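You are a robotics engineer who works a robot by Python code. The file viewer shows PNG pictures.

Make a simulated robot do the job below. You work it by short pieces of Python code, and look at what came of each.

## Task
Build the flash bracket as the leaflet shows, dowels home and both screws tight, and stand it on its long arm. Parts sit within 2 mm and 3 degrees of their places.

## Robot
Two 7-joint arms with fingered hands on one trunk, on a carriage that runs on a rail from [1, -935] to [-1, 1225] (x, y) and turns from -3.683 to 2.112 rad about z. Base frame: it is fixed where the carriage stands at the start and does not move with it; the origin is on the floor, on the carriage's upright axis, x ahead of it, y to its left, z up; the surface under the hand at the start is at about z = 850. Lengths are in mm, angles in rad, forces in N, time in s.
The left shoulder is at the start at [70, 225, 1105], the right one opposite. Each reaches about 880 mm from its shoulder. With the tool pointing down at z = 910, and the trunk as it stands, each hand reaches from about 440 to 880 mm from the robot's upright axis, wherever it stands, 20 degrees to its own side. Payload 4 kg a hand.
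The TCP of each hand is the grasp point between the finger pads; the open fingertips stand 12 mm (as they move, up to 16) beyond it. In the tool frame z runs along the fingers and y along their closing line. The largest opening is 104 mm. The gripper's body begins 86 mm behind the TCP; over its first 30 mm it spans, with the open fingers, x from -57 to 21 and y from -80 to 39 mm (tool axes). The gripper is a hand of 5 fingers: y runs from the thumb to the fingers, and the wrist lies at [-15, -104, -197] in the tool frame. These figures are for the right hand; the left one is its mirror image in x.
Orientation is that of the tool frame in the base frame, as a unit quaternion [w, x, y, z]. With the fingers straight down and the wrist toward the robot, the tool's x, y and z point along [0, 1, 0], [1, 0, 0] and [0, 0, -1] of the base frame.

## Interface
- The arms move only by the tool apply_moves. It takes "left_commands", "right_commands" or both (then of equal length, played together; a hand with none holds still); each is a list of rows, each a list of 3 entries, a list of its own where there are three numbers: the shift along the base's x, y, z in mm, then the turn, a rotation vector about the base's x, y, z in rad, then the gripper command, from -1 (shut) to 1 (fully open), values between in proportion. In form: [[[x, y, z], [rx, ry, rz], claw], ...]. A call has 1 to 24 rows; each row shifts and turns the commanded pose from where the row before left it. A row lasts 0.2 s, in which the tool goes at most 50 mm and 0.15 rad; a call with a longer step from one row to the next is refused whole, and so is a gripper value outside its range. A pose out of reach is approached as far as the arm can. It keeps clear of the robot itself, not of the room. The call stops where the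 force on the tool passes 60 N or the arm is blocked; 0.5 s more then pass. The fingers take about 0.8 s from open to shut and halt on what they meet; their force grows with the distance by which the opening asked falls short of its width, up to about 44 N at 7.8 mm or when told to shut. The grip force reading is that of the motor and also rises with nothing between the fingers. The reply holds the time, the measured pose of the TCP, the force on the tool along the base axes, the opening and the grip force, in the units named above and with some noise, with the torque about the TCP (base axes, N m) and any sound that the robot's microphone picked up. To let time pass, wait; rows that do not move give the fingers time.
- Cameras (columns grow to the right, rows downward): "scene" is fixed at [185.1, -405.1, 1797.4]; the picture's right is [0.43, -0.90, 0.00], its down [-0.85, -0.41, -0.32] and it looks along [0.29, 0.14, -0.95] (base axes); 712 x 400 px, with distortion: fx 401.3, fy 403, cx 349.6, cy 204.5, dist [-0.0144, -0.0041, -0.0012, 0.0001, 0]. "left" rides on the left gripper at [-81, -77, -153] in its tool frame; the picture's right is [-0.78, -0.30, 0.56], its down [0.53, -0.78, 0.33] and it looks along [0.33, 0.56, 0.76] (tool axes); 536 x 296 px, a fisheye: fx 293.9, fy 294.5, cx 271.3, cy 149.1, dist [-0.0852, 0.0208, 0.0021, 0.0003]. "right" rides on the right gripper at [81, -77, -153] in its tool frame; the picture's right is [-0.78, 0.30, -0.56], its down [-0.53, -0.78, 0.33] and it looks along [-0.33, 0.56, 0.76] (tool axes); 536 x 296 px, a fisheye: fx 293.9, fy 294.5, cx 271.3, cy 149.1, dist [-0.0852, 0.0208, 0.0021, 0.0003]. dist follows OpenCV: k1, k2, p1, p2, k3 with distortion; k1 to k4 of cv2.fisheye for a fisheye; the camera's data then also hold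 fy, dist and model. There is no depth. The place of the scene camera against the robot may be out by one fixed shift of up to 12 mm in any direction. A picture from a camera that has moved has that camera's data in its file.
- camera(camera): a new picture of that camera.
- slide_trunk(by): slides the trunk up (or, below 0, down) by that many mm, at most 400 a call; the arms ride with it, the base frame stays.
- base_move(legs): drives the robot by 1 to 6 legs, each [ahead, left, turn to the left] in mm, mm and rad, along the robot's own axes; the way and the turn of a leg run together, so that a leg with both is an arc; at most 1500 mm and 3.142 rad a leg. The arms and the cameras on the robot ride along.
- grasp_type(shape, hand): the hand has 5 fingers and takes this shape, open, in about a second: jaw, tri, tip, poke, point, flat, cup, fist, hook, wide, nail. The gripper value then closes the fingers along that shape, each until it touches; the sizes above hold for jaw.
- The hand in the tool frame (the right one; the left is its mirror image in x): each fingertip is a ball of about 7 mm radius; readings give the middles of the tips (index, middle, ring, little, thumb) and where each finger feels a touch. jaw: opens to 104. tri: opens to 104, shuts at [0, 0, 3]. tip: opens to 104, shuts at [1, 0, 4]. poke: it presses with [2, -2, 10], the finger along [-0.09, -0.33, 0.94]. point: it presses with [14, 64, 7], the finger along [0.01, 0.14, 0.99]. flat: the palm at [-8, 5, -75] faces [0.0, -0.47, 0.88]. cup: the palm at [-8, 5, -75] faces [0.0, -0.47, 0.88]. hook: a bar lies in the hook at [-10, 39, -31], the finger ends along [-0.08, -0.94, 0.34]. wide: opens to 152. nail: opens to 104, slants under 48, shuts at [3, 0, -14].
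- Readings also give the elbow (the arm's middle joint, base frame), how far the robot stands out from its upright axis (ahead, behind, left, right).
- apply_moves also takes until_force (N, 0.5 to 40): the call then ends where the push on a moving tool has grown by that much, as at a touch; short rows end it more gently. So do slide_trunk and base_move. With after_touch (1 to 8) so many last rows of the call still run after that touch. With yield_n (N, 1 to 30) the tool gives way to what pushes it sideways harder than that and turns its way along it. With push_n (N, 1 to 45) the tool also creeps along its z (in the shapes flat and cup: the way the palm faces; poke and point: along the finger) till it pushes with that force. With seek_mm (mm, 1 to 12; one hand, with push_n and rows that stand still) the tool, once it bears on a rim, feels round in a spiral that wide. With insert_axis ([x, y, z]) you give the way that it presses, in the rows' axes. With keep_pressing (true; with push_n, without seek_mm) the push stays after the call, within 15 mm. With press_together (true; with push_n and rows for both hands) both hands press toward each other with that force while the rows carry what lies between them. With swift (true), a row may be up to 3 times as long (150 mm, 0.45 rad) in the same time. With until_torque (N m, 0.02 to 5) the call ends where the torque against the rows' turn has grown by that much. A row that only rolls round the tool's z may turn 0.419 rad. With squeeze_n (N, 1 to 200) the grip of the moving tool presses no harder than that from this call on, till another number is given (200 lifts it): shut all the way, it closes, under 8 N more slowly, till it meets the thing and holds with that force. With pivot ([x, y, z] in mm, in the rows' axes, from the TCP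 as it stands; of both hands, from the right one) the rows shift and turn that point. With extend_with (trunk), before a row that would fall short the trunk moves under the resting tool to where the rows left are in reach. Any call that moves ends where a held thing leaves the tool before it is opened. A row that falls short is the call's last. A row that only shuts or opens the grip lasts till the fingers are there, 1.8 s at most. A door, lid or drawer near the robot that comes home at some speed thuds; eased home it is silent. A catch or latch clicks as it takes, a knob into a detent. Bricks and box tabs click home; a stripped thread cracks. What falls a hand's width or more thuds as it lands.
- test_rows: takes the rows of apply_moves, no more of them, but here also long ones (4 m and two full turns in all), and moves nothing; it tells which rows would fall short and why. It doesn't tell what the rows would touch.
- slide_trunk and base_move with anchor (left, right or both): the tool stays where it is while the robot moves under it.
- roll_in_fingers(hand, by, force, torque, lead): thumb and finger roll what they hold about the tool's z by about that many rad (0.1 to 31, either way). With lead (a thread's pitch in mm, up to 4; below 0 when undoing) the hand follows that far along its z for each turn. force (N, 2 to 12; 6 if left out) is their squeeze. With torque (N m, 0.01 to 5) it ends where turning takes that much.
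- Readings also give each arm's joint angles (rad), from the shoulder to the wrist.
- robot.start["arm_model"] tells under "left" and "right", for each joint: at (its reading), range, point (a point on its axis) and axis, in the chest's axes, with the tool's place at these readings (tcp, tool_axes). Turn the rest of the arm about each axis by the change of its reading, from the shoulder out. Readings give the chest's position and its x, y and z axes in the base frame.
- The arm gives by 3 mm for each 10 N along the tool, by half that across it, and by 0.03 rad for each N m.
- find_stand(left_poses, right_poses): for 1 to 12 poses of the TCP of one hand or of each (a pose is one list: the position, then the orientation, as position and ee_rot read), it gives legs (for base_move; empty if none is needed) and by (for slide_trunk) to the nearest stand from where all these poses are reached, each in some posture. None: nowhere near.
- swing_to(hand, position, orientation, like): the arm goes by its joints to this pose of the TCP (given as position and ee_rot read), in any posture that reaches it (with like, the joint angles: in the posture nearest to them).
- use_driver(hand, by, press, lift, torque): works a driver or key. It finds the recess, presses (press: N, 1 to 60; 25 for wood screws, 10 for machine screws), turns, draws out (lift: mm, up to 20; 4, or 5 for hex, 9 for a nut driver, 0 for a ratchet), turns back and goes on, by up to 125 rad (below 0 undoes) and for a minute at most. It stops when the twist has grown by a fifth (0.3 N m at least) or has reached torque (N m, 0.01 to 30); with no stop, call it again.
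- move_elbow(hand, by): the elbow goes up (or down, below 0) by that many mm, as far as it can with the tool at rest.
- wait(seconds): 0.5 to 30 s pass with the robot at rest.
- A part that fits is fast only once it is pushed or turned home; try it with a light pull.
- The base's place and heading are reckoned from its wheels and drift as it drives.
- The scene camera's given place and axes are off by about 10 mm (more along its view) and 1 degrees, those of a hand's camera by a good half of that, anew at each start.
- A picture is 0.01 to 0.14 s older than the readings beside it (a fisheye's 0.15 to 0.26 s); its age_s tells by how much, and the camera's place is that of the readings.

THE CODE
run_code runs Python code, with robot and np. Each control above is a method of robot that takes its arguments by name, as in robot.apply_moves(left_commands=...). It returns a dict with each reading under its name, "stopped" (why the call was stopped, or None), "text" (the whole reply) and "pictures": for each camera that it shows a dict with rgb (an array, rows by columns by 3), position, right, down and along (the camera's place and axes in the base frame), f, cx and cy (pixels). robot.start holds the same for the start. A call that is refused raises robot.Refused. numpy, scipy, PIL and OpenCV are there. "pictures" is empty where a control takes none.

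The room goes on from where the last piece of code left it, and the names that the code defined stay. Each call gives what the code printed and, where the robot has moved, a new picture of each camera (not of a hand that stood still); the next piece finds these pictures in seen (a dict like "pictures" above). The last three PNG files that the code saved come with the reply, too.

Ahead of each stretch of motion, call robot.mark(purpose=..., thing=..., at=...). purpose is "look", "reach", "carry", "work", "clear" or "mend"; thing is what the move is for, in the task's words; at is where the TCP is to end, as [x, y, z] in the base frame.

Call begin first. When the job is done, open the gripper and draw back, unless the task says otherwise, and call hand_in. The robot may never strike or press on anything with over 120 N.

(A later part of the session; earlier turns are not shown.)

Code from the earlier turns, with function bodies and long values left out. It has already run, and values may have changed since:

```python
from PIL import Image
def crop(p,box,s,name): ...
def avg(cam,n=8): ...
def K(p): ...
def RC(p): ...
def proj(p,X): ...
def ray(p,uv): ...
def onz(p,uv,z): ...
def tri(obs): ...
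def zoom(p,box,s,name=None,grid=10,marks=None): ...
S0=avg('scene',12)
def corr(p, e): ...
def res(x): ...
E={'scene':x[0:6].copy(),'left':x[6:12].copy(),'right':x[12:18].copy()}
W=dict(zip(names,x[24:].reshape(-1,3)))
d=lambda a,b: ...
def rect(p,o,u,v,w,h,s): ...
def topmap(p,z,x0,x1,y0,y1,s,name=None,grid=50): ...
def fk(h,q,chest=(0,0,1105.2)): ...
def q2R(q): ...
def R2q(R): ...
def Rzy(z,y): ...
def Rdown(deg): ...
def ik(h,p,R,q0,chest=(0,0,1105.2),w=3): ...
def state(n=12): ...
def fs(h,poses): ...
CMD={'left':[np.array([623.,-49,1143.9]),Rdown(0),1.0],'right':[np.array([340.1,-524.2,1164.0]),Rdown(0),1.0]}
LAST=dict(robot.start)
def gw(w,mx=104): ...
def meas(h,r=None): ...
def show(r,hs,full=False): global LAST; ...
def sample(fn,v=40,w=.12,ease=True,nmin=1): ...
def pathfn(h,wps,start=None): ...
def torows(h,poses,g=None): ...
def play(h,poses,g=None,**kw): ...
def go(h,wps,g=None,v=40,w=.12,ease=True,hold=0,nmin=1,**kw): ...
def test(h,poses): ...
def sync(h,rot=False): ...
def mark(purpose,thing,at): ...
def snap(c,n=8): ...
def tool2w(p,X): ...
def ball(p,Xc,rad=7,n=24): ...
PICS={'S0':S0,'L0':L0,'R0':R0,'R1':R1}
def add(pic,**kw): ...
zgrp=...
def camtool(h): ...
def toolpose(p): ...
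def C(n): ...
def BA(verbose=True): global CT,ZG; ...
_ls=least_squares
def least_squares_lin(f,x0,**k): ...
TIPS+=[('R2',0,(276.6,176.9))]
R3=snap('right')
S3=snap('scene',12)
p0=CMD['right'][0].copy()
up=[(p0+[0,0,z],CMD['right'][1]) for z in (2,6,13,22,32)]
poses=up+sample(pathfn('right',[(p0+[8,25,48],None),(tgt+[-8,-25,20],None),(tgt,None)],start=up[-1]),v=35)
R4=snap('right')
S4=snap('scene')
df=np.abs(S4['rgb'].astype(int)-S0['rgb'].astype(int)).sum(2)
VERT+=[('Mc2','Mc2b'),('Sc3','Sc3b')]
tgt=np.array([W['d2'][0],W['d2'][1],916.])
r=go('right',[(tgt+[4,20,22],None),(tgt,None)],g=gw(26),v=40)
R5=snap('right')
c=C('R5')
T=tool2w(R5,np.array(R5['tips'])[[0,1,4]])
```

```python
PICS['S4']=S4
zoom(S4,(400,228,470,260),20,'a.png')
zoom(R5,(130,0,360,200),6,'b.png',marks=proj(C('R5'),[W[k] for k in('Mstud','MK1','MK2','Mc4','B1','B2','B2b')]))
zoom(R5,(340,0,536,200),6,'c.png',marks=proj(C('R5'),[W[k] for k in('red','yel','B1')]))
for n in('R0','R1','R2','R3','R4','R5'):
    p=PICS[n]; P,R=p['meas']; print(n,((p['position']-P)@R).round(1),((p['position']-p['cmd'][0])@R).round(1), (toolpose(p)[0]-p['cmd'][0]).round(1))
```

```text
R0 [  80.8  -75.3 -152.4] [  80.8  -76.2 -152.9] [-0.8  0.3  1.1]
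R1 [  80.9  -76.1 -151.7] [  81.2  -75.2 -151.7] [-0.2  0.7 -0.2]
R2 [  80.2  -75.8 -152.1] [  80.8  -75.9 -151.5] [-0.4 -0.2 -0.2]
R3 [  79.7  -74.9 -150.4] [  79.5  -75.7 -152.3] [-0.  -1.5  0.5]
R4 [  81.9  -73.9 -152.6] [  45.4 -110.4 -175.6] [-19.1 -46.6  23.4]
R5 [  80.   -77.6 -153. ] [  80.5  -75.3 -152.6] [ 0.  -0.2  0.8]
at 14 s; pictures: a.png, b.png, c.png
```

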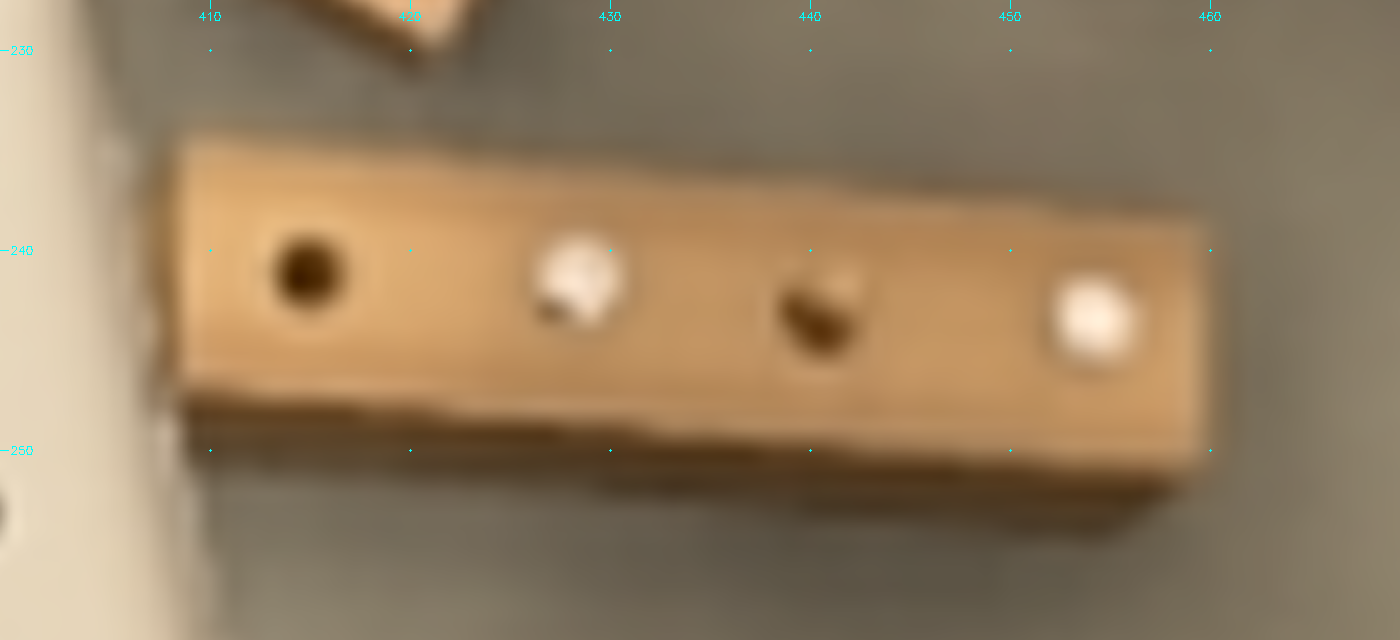

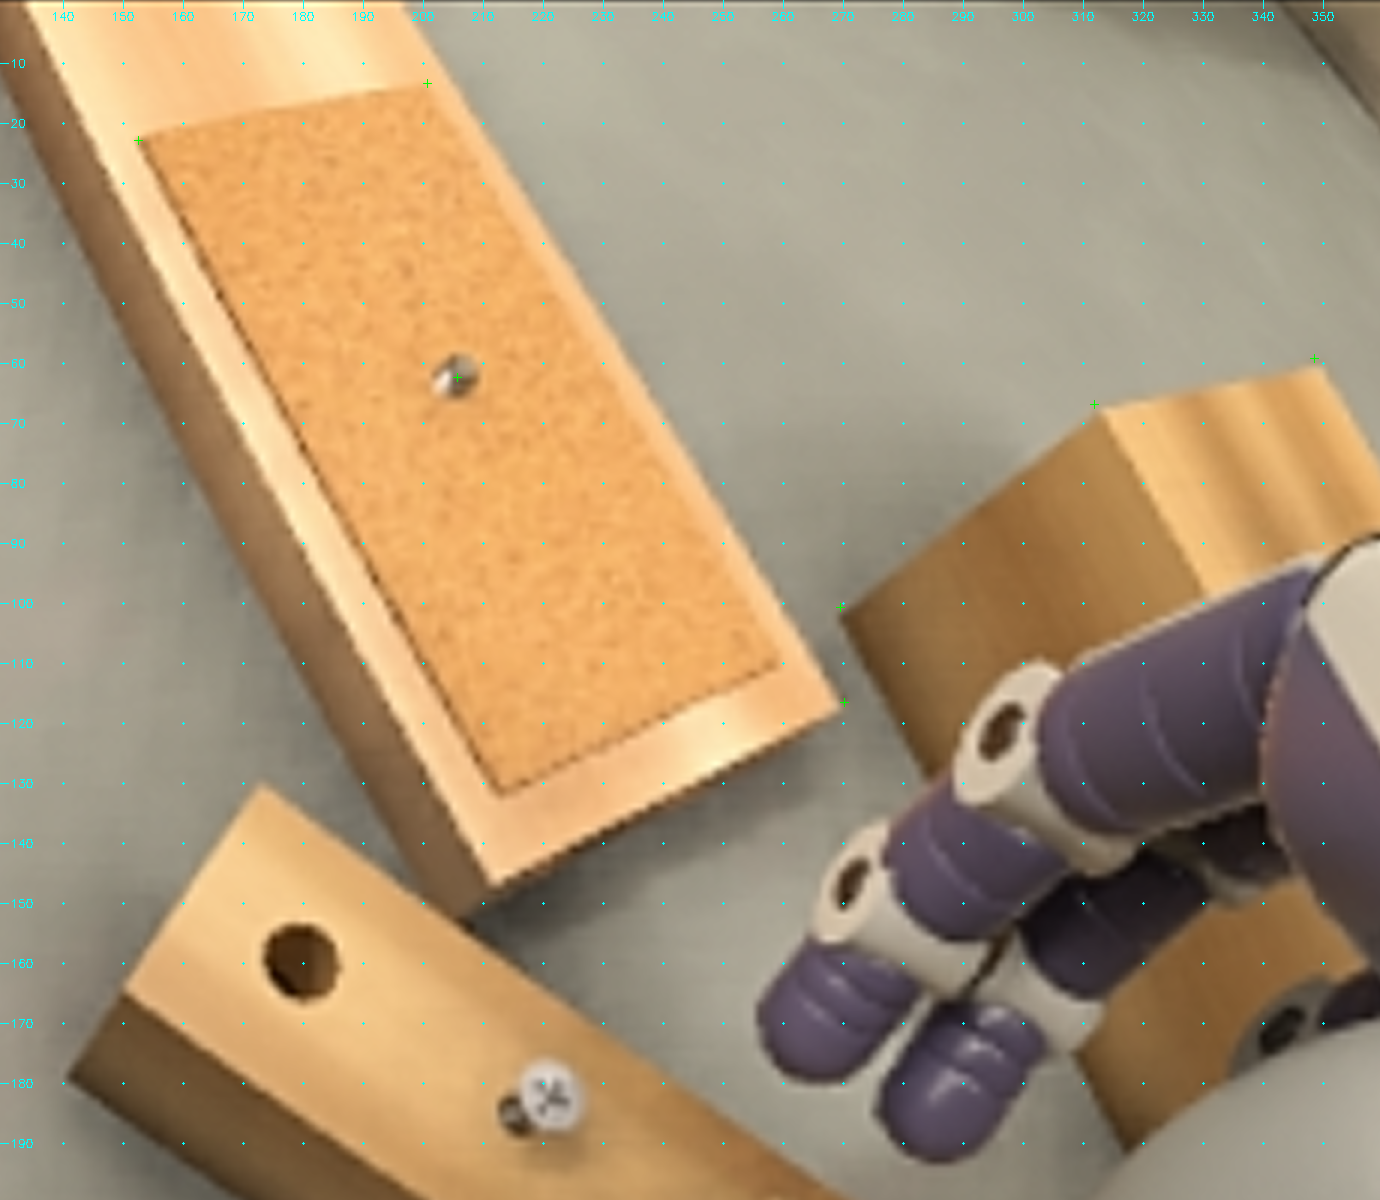

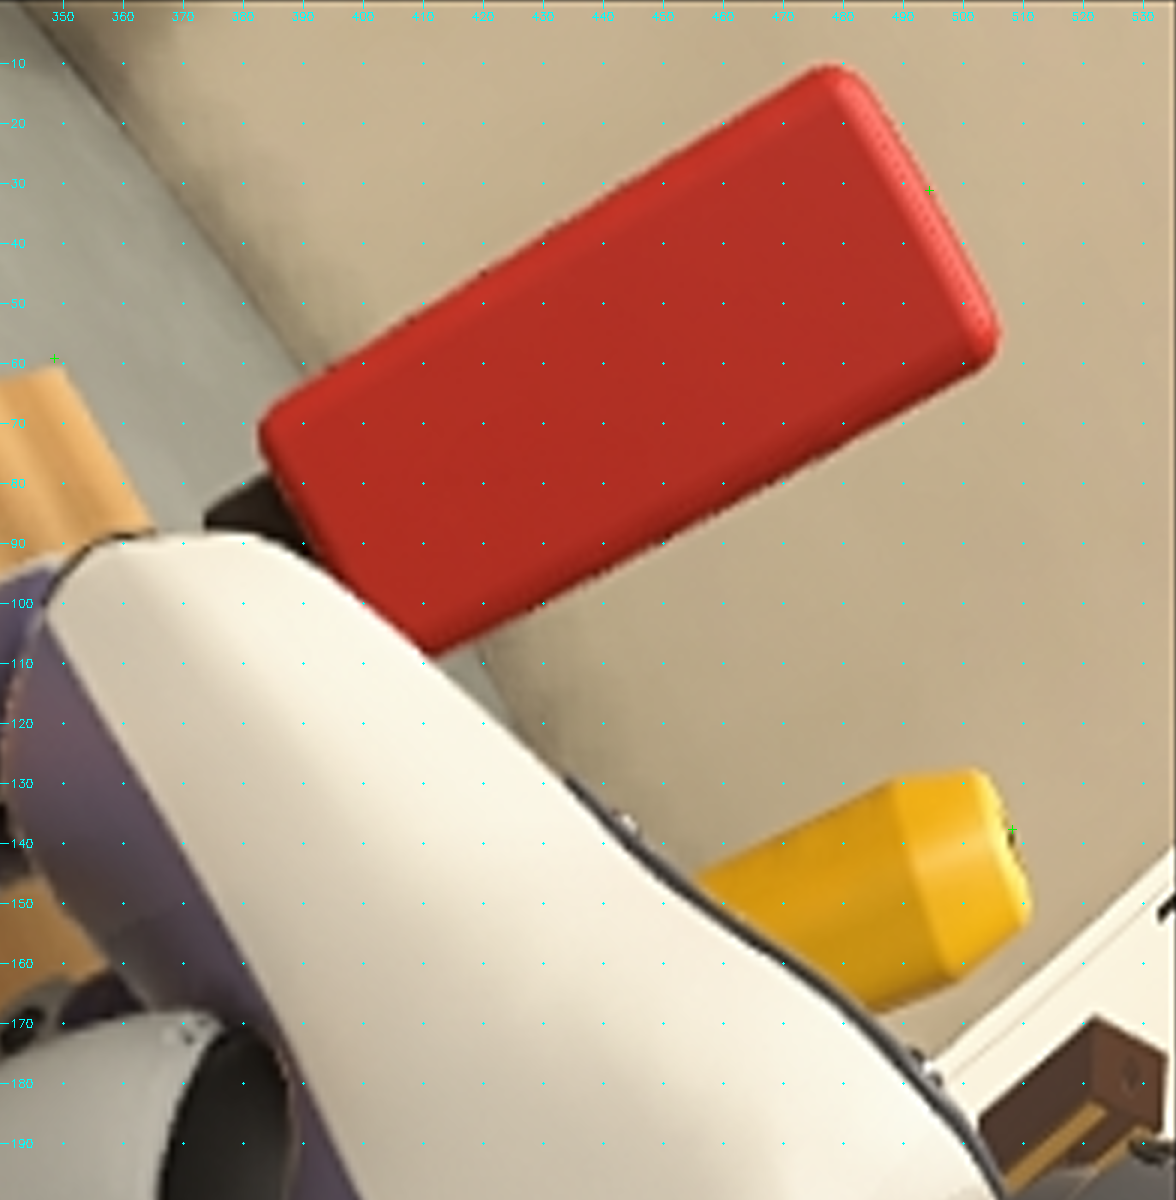

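```python
add('R5',Mstud=(205.4,62.2),MK1=(152.6,22.4),MK2=(200.8,13.3),Mc4=(270.2,117.0),Mc3=(211.8,147.4),B1=(349.6,60.2),B2=(312.7,68.0),B2b=(269.3,101.8),
    nH1=(173.2,129.8),nH2=(150.2,164.3),nH2b=(140.8,179.0),nh1=(179.8,160.1),ns1=(221.8,182.0),ns1b=(216.0,185.5),nd2=(261.0,204.6),nd2b=(251.3,207.8))
add('S4',nh1=(414.9,241.2),ns1=(428.5,241.4),ns2=(454.2,243.4),nH1=(408.5,234.3),Mc3=(421.2,230.0))
add('R5',ns2=(289.8,225.7))
zgrp['L']+=['Mc3'];zgrp['H']+=['nH1','nH2','nh1','ns1b','nd2b'];zgrp['T']+=['nH2b'];zgrp['d']+=['nd2'];zgrp['s']+=['ns1','ns2']
VERT+=[('nH2','nH2b'),('nd2','nd2b'),('ns1','ns1b')]
TIPS+=[('R5',0,(266.0,169.6)),('R5',1,(285.7,183.2))]
BA(['nh1','ns1','ns1b','nd2','nd2b','ns2','Mdow','Mscr','Mc3','Mc4','B1','B2','red'])
P,R=toolpose(R5); print((W['nd2']-P)@R)
def TP(h,r=None):
    r=r or LAST
    p=r['pictures'].get(h) if r.get('pictures') else None
    if p is None: p=robot.camera(camera=h)['pictures'][h]
    p=dict(p);p['cam']=h; return toolpose(p)
print(TP('right'))
```

```text
cost 67.18585761787699 {'scene': [-0.1022, 6.3647, -10.7943, -0.0166, 0.0077, 0.0002], 'left': [6.405, 4.4609, 0.6973, -0.003, 0.0058, -0.0001], 'right': [0.7767, 3.1329, 4.5999, 0.0027, -0.0001, -0.0074]} {'L': 867.5, 'T': 851.0, 'H': 888.9, 'B': 919.4, 'd': 901.6, 's': 898.2, 'K': 867.7}
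tips [('R0', [0.1, 0.5]), ('R0', [-0.4, -0.5]), ('R0', [-0.6, 0.2]), ('L0', [0.2, -0.1]), ('L0', [-0.1, -0.5]), ('L0', [-0.1, 0.6]), ('R1', [-0.6, 0.4]), ('R1', [1.3, 0.7]), ('R2', [-0.6, 0.3]), ('R5', [-1.0, -0.9]), ('R5', [1.4, -0.4])]
nh1 [ 431.6 -464.8  888.8] [0.9 0.5 1.3] [('R5', [-0.0, -0.1]), ('S4', [0.2, 0.2])]
ns1 [ 442.1 -492.7  898.2] [1.  0.5 1.4] [('R5', [-0.0, 0.0]), ('S4', [0.1, 0.1])]
ns1b [ 442.1 -492.8  888.8] [0.9 0.5 1.3] [('R5', [0.0, -0.1])]
nd2 [ 453.3 -520.8  901.6] [1.  0.5 1.3] [('R5', [-0.0, -0.0])]
nd2b [ 453.3 -520.8  888.9] [1.  0.5 1.3] [('R5', [0.0, 0.0])]
ns2 [ 463.5 -548.   898.2] [1.2 0.7 1.5] [('S4', [0.1, 0.0]), ('R5', [-0.0, -0.0])]
Mdow [ 512.9 -261.5  867.5] [1.  0.5 1.2] [('S3', [0.0, -0.0]), ('R4', [-0.0, 0.0])]
Mscr [ 548.6 -265.8  867.5] [1.  0.5 1.2] [('S3', [-0.0, -0.1]), ('R4', [-0.0, 0.0])]
Mc3 [ 470.4 -469.4  867.5] [1.  0.5 1.2] [('R5', [-0.1, -0.0]), ('S4', [0.4, -0.1])]
Mc4 [ 540.7 -477.7  867.5] [1.2 0.5 1.2] [('S3', [-0.2, -0.1]), ('R5', [0.0, 0.1])]
B1 [ 638.1 -477.3  919.5] [1.4 0.6 1.1] [('S0', [0.0, -0.0]), ('R0', [0.3, 0.1]), ('R5', [-0.2, -0.0])]
B2 [ 568.9 -464.4  919.4] [1.1 0.5 1.1] [('S0', [0.1, 0.2]), ('R0', [0.2, -0.0]), ('R5', [-0.0, -0.2])]
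red [ 592.3 -521.9 1075.6] [2.2 0.8 1.9] [('S0', [-0.1, -0.1]), ('R0', [0.1, 0.1])]
[-1.645  1.967 15.034]
(array([ 450.771, -520.033,  916.587]), array([[-0.391,  0.92 ,  0.005],
       [ 0.92 ,  0.391,  0.   ],
       [-0.002,  0.005, -1.   ]]))
at 14 s; pictures: none, as the robot has not moved
```

```python
def off(h): return TP(h)[0]-CMD[h][0]
tgt=np.array([453.3,-520.8,902.0])-Rdown(23)@np.array([-0.2,2.0,0])-off('right')*[1,1,.5]
print(tgt)
r=go('right',[(tgt+[0,0,6],None),(tgt,None)],v=8)
print(TP('right')[0])
r=play('right',[tuple(CMD['right'][:2])]*2,g=-1,squeeze_n=6)
print(TP('right')[0])
R6=snap('right')
zoom(R6,(205,150,325,250),10,'a.png')
```

```text
[ 451.034 -521.453  901.707]
t 15.2 stopped: None ["right joints allow a turn about the tool's z of: [1.92, -2.618]"]
  right [ 452.  -521.2  901.5] d [ 1.   0.3 -0.2] drot [-0.03 -0.25  0.1 ] F [-0.1, -0.2, -0.2] T [0.02, -0.01, -0.03] w 24.7 gf 0.2
    q [-0.138, 1.155, 0.546, 1.74, 1.47, -1.408, -0.424] elb [68.0, -539.4, 970.2] {'right_fingertips': [[9.6, 20.3, 4.1], [-9.5, 20.7, 4.1], [-25.0, -7.1, -55.6], [-36.0, -7.8, -61.4], [-0.7, -21.7, 2.8]]}
[ 451.996 -520.614  900.91 ]
t 16.8 stopped: None ["right joints allow a turn about the tool's z of: [1.92, -2.618]"]
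  right [ 451.8 -521.1  901.7] d [ 0.8  0.4 -0. ] drot [-0.03 -0.25  0.1 ] F [-0.9, 0.4, -0.6] T [-0.01, -0.03, -0.02] w 0.2 gf 6.0
    q [-0.138, 1.155, 0.548, 1.74, 1.47, -1.41, -0.422] elb [68.0, -539.4, 970.2] {'right_mean force': [-0.26, 0.0, 0.63], 'right_fingertips': [[9.8, 9.0, 3.8], [-9.1, 5.0, 2.3], [-24.9, -6.9, -58.9], [-36.1, -7.5, -64.9], [0.2, -4.0, 2.0]], 'right_touch': [[3.4, 6.8, 4.7], [-3.3, 6.5, 1.9], None, None, [0.0, 1.6, 2.4]]}
[ 451.824 -520.303  901.326]
at 17 s; pictures: scene, right, a.png
```

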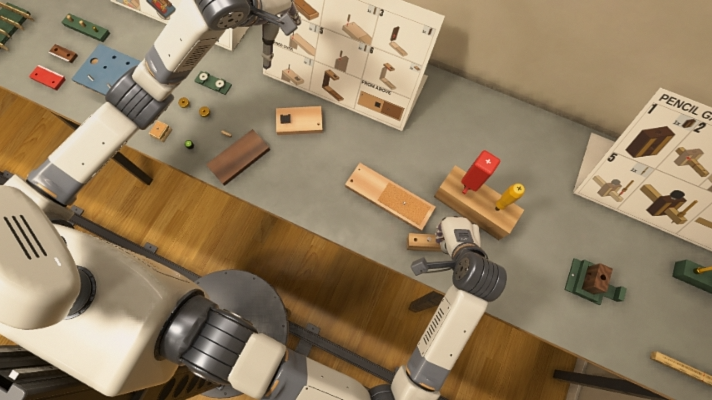

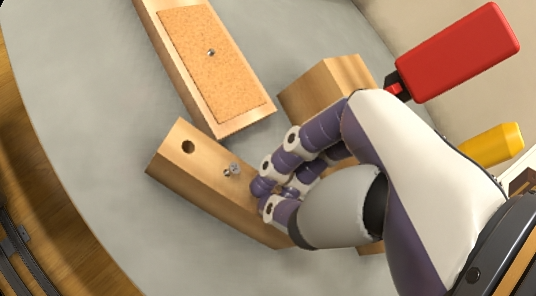

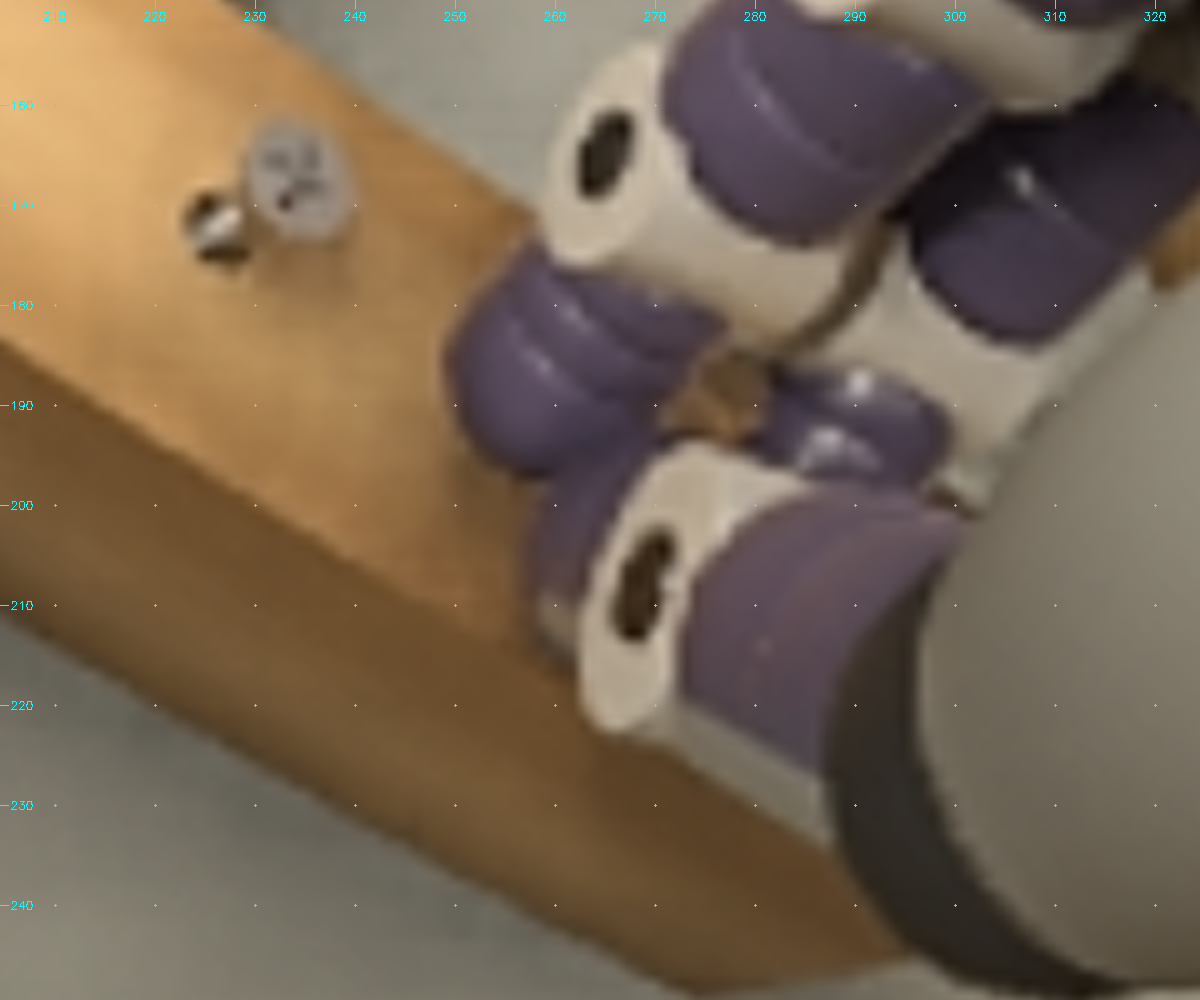

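```python
p0=CMD['right'][0].copy()
mark('carry','dowel',[508,-263,890])
r=play('right',[(p0+[0,0,z],CMD['right'][1]) for z in (1.5,4,7,10,12)])
print(TP('right')[0])
R7=snap('right')
zoom(R7,(205,150,325,250),10,'a.png')
```

```text
t 18.8 stopped: None ["right joints allow a turn about the tool's z of: [1.92, -1.396]"]
  right [ 451.2 -520.7  914.4] d [0.2 0.8 0.7] drot [-0.03 -0.25  0.1 ] F [-1.3, -0.4, -0.1] T [0.0, 0.03, 0.02] w 0.2 gf 5.9
    q [-0.14, 1.173, 0.557, 1.74, 1.485, -1.415, -0.415] elb [68.3, -541.9, 980.8] {'right_fingertips': [[8.5, 3.3, 2.9], [-9.2, 4.5, 2.8], [-24.1, -3.4, -65.3], [-36.5, -6.1, -70.3], [0.6, 0.0, 0.9]]}
[ 451.93  -520.961  914.897]
at 19 s; pictures: scene, right, a.png
```

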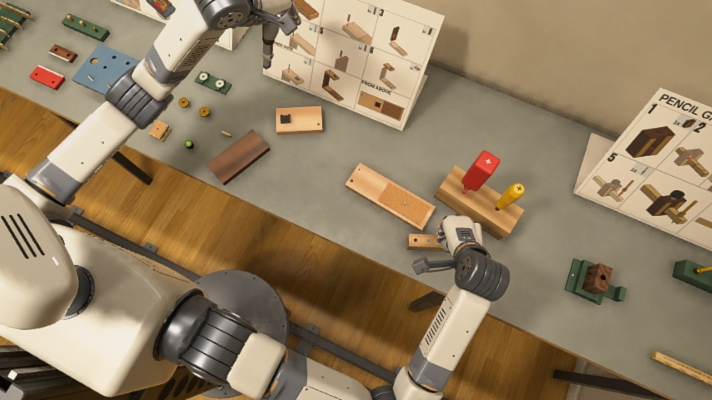

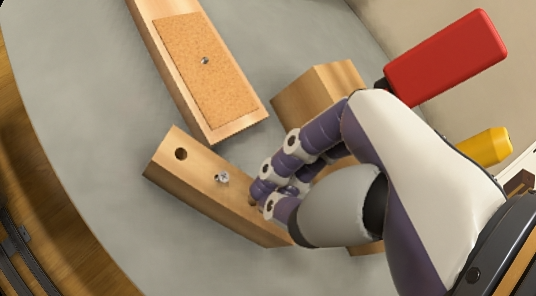

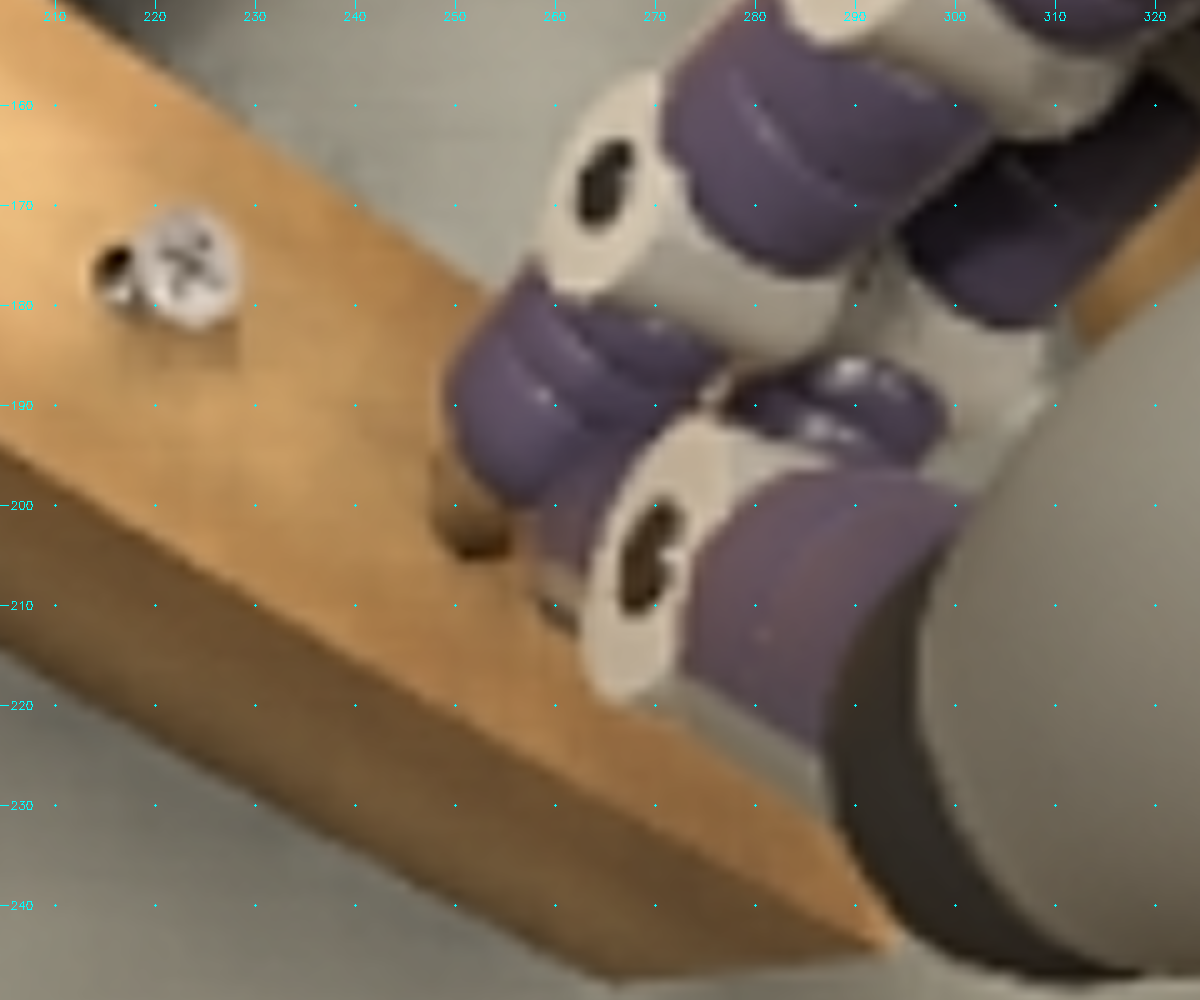

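```python
mark('mend','dowel',[456,-518,902])
r=robot.grasp_type(shape='tip',hand='right'); CMD['right'][2]=1.0; show(r,['right'])
R8=snap('right'); PICS['R8']=R8
zoom(R8,(135,115,325,260),8,'a.png',marks=proj(C('R8'),[W[k] for k in('nh1','ns1','nd2','nd2b','nH1','nH2','Mc3')]))
zoom(R8,(235,180,285,220),25,'b.png',grid=5)
```

```text
t 19.7 stopped: None []
  right [ 451.4 -520.8  914.2] d [0.4 0.7 0.5] drot [-0.03 -0.25  0.1 ] F [0.4, 0.0, 0.0] T [0.01, -0.08, 0.02] w 96.3 gf 0.0
    q [-0.14, 1.173, 0.557, 1.74, 1.485, -1.417, -0.414] elb [68.3, -541.9, 980.8] {'right_fingertips': [[1.1, 55.9, 2.6], [-10.4, -4.5, -45.6], [-25.0, -6.1, -58.7], [-37.1, -7.6, -63.6], [0.2, -55.7, 3.4]]}
at 20 s; pictures: scene, right, a.png, b.png
```

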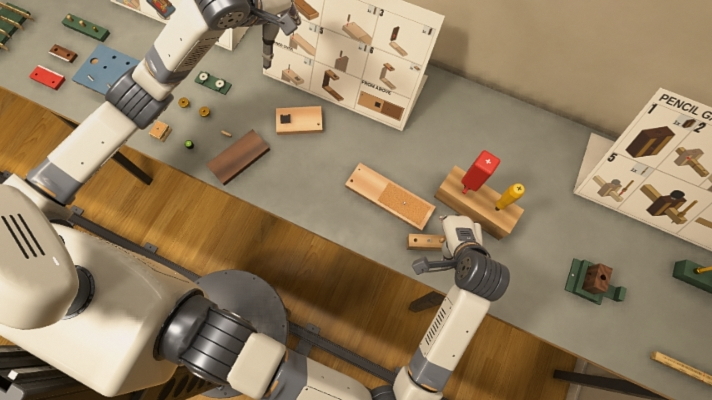

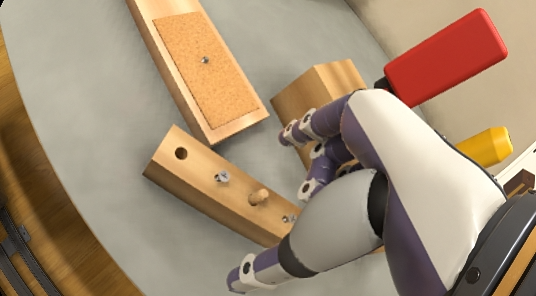

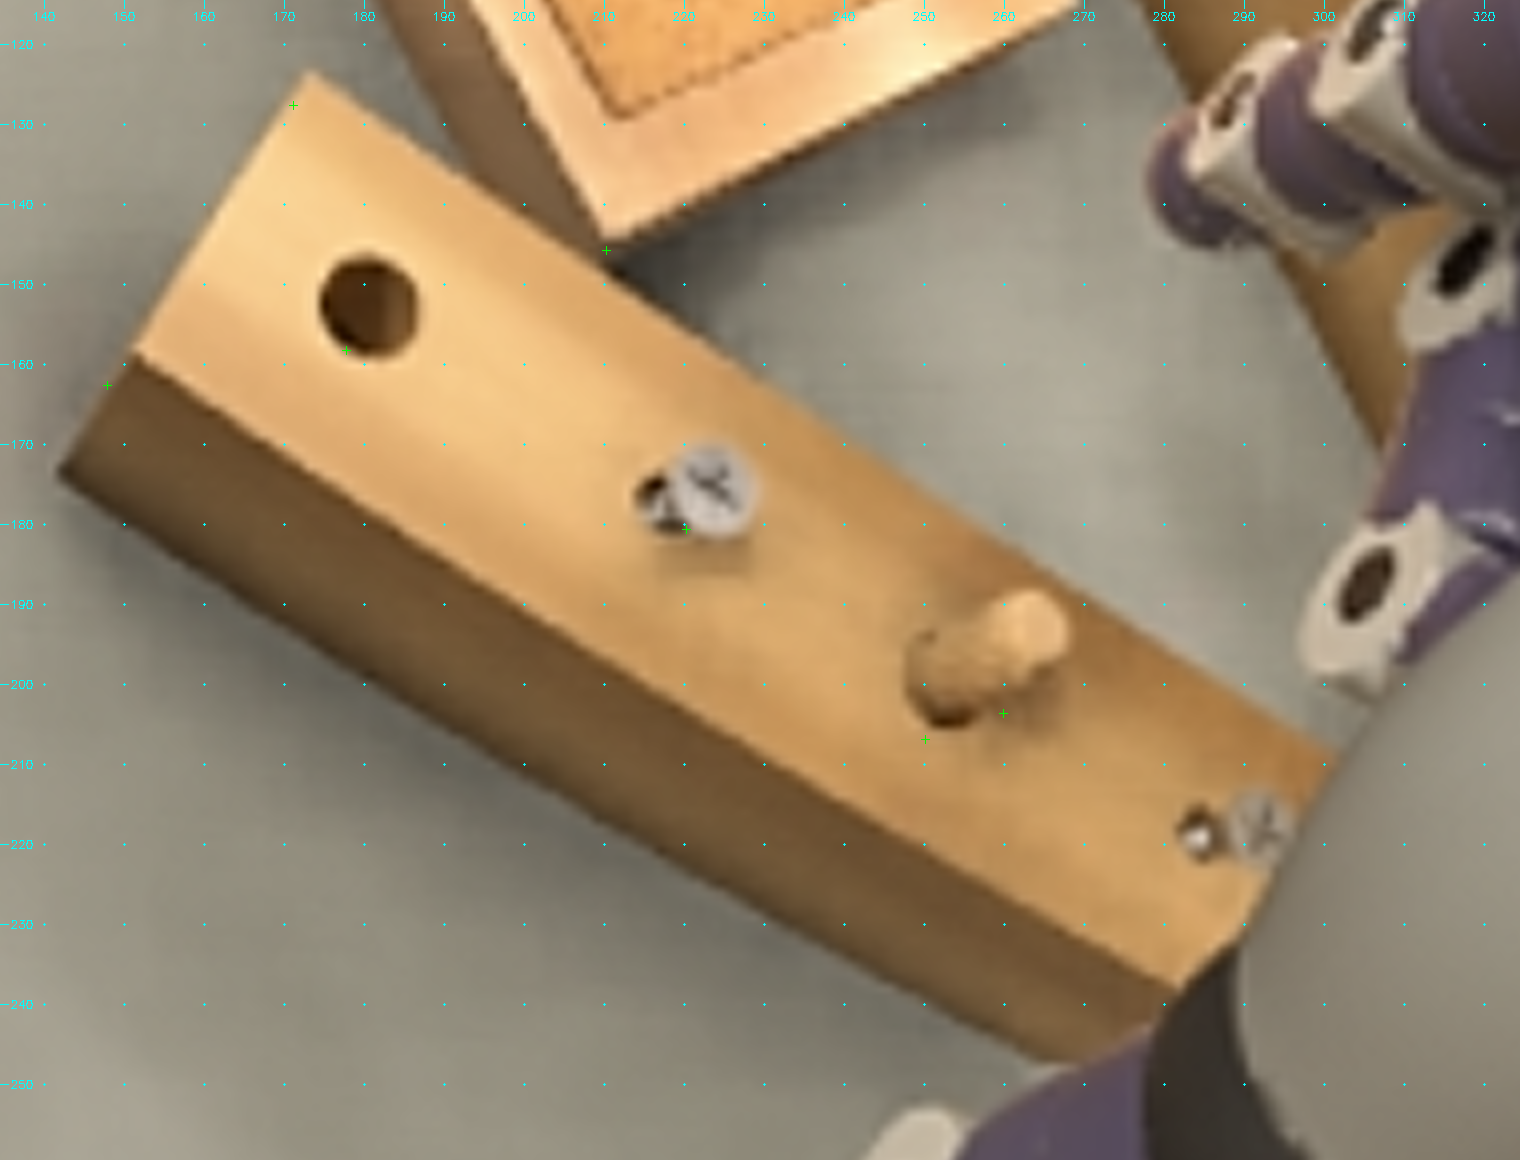

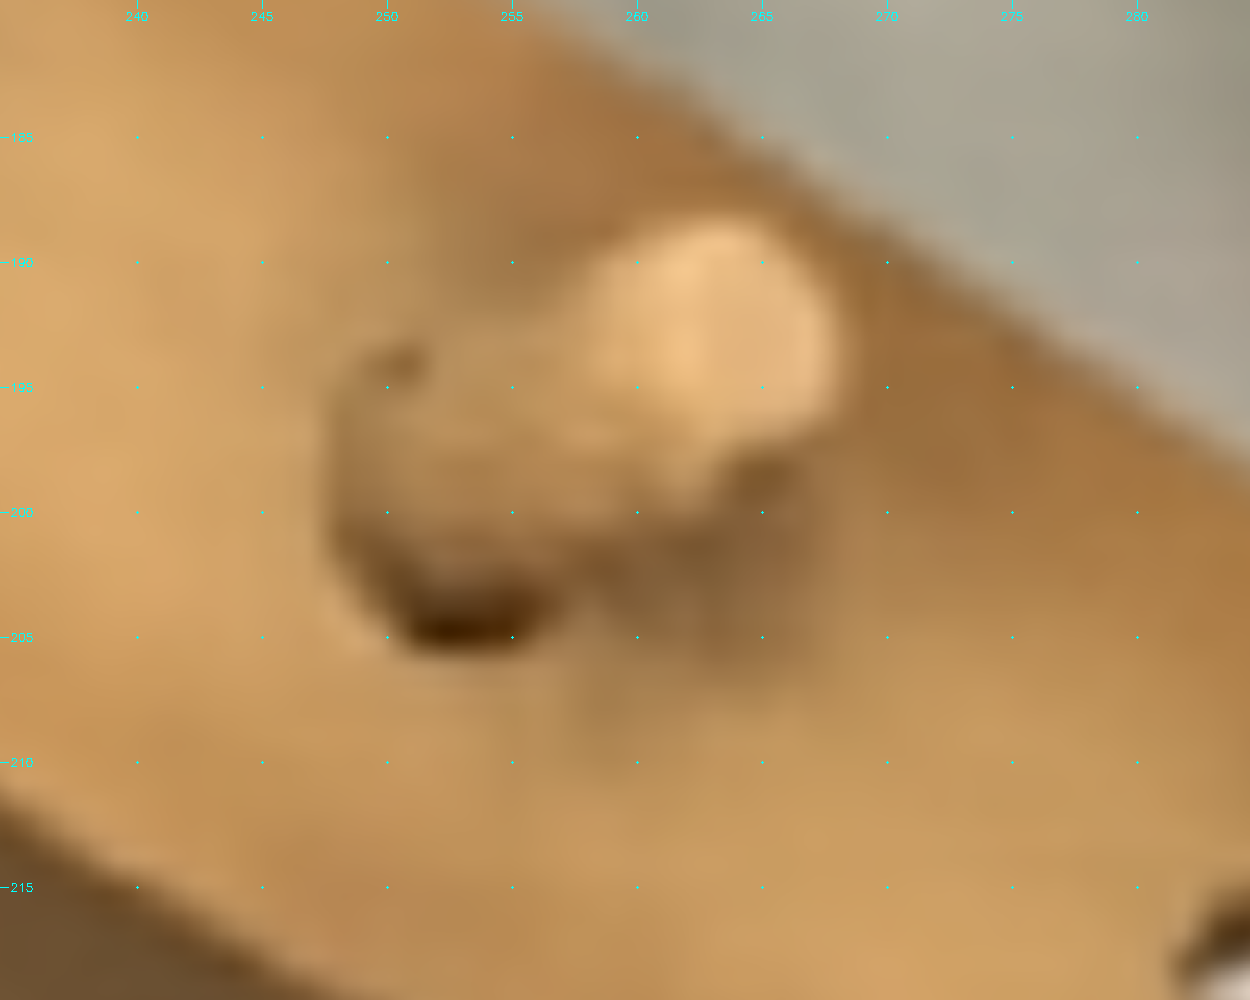

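```python
def fitpose(p,pairs,sp=.7,sr=.0015):
    c=corr(p,E[p['cam']]); X=np.array([W[k] if isinstance(k,str) else k for k,_ in pairs]); uv=np.array([u for _,u in pairs])
    s=_ls(lambda e:np.r_[e[:3]/sp,e[3:]/sr,(proj(corr(c,e),X)-uv).ravel()/.35],np.zeros(6))
    return corr(c,s.x),corr(p,s.x),s.x
c,praw,e=fitpose(R8,[('Mc3',(210.6,144.6))]); print(e)
b=onz(c,(253.9,199.3),888.9)[0]; t=onz(c,(265.0,193.0),901.6)[0]; print(b,t,toolpose(praw)[0],CMD['right'][0])
o=toolpose(praw)[0]-CMD['right'][0]
g=b+(t-b)*.7
tgt=np.array([g[0],g[1],902.3])-Rdown(23)@np.array([0.5,0.3,0])-np.array([.7,.6,.2]); print(tgt,o)
ps=sample(pathfn('right',[(tgt+[0,0,8],None),(tgt,None)]),v=5)
r=play('right',ps,g=np.interp(np.arange(len(ps)),[0,2,len(ps)-1],[gw(70),gw(30),gw(20)]))
R9=snap('right'); c=C(R9); T=toolpose(R9)[0]+np.array(R9['tips'])[[0,4]]@toolpose(R9)[1].T
zoom(R9,(235,160,305,230),16,'a.png',marks=np.r_[ball(c,T[0]),ball(c,T[1],8),proj(c,[b,t])])
```

```text
[-0.147  0.682 -0.021 -0.001 -0.    -0.   ]
[ 458.758 -519.146  888.9  ] [ 460.902 -518.497  901.6  ] [ 451.7   -521.617  914.274] [ 451.034 -521.453  913.707]
[ 459.478 -519.869  902.1  ] [ 0.666 -0.164  0.567]
t 21.5 stopped: None ["right joints allow a turn about the tool's z of: [1.92, -2.618]"]
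  right [ 461.7 -519.1  901.7] d [ 2.2  0.8 -0.4] drot [-0.03 -0.25  0.1 ] F [0.1, 0.1, 0.5] T [0.03, -0.03, -0.01] w 21.3 gf 4.2
    q [-0.117, 1.178, 0.494, 1.723, 1.478, -1.374, -0.419] elb [72.3, -543.8, 981.3] {'right_fingertips': [[0.5, 13.0, 3.2], [-9.2, -2.8, -48.9], [-25.0, -7.3, -57.5], [-35.8, -7.4, -63.0], [0.7, -17.1, 2.1]]}
at 22 s; pictures: scene, right, a.png
```

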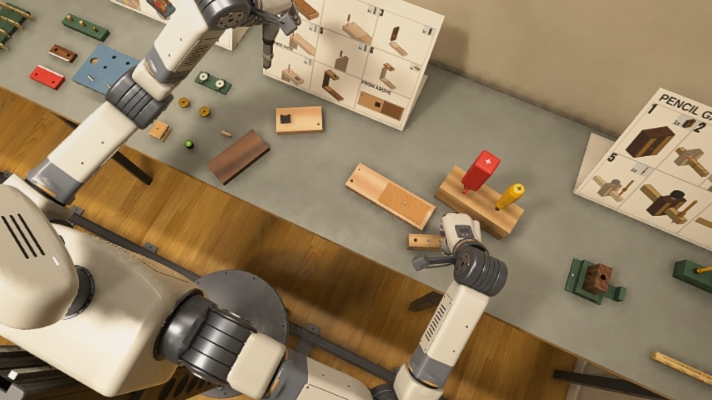

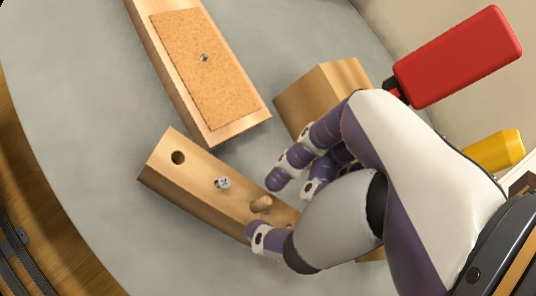

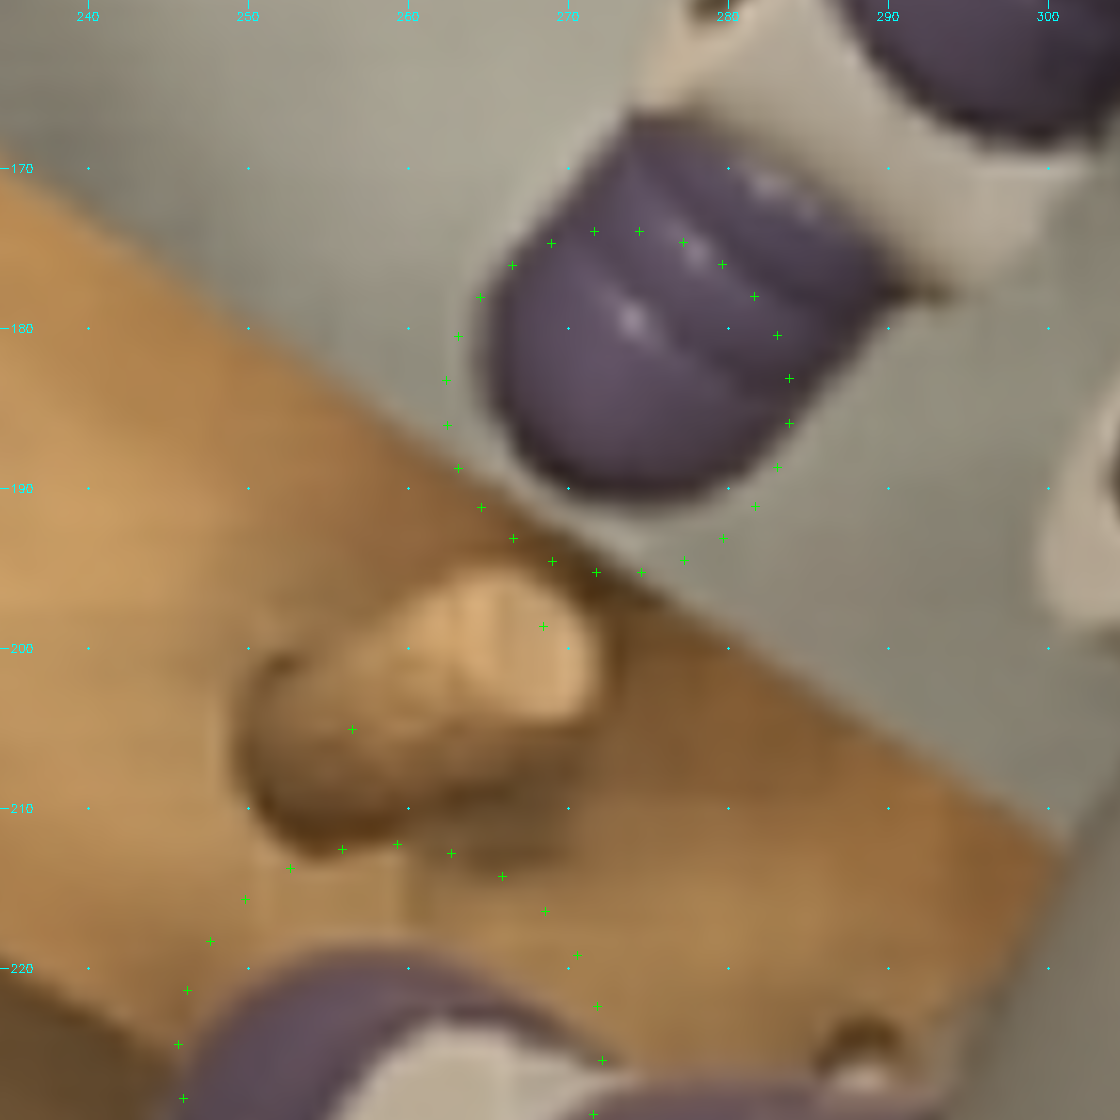

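```python
def intool(p,uv,z):
    c=C(p) if not isinstance(p,str) else C(p); pp=PICS[p] if isinstance(p,str) else p
    c=corr(pp,E[pp['cam']]); P,R=toolpose(pp); o=(c['position']-P)@R; d=ray(c,uv)@R
    return o+d*((z-o[2])/d[:,2])[:,None]
print('top',intool(R9,(267.7,199.9),.7),'base',intool(R9,(255.5,206.2),13.4))
print('idx',intool(R9,(274.7,181.2),3.2),'thumb',intool(R9,(257.5,231.5),2.1))
print('first grip: dowel top',intool(R3,(272.3,197.0),.3),'idx',intool(R3,(272.3,186.0),4.0),'thumb',intool(R3,(263.5,213),4.9))
print(toolpose(R9)[0],toolpose(R3)[0])
```

```text
top [[1.704 0.163 0.7  ]] base [[ 2.093 -2.055 13.4  ]]
idx [[ 0.271 15.835  3.2  ]] thumb [[  0.155 -21.08    2.1  ]]
first grip: dowel top [[-0.44   3.404  0.3  ]] idx [[ 0.328 12.264  4.   ]] thumb [[-0.788 -7.164  4.9  ]]
[ 459.618 -520.035  903.417] [ 429.282 -466.154  901.321]
at 22 s; pictures: none, as the robot has not moved
```

```python
p1=CMD['right'][0]+Rdown(23)@np.array([1.2,-.3,0.2])
r=play('right',[(p1,Rdown(23))]*4,g=[gw(20),gw(20),-1,-1],squeeze_n=5)
R10=snap('right')
a=zoom(R10,(235,160,305,230),11)
if r.get('right_touch') and r['right_touch'][0] and r['right_touch'][4]:
    mark('carry','dowel',[512,-262,890])
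    r=play('right',[(p1+[0,0,z],Rdown(23)) for z in (1.5,4,7,10,12)])
R11=snap('right')
Image.fromarray(np.hstack([a,zoom(R11,(235,160,305,230),11)])).save('a.png')
```

```text
t 23.5 stopped: None ["right joints allow a turn about the tool's z of: [1.92, -2.618]"]
  right [ 460.7 -517.9  902.5] d [2.  1.  0.6] drot [-0.03 -0.25  0.1 ] F [0.0, -0.2, -0.3] T [0.01, 0.01, -0.01] w 4.5 gf 5.1
    q [-0.12, 1.176, 0.497, 1.728, 1.477, -1.374, -0.415] elb [73.9, -543.0, 981.2] {'right_mean force': [-0.07, -0.22, 0.02], 'right_fingertips': [[0.7, 8.5, 3.5], [-9.0, -2.3, -53.2], [-24.2, -6.0, -60.9], [-36.3, -8.3, -67.6], [0.0, -9.1, 3.6]], 'right_touch': [[1.7, 4.2, 3.5], None, None, None, [0.8, -3.5, 4.0]]}
t 24.9 stopped: None ["right joints allow a turn about the tool's z of: [1.745, -1.396]"]
  right [ 460.7 -517.9  912.9] d [ 2.  1. -1.] drot [-0.03 -0.25  0.1 ] F [-0.2, 0.9, -0.1] T [-0.01, 0.01, 0.01] w 4.5 gf 4.9
    q [-0.108, 1.194, 0.504, 1.73, 1.491, -1.391, -0.403] elb [74.7, -547.0, 985.6] {'right_fingertips': [[0.7, 8.5, 3.5], [-9.4, -3.9, -57.4], [-24.8, -6.5, -63.9], [-36.6, -5.3, -68.8], [-0.1, -9.4, 3.3]], 'right_touch': [[1.8, 4.1, 3.4], None, None, None, [1.2, -4.3, 3.6]]}
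at 25 s; pictures: scene, right, a.png
```

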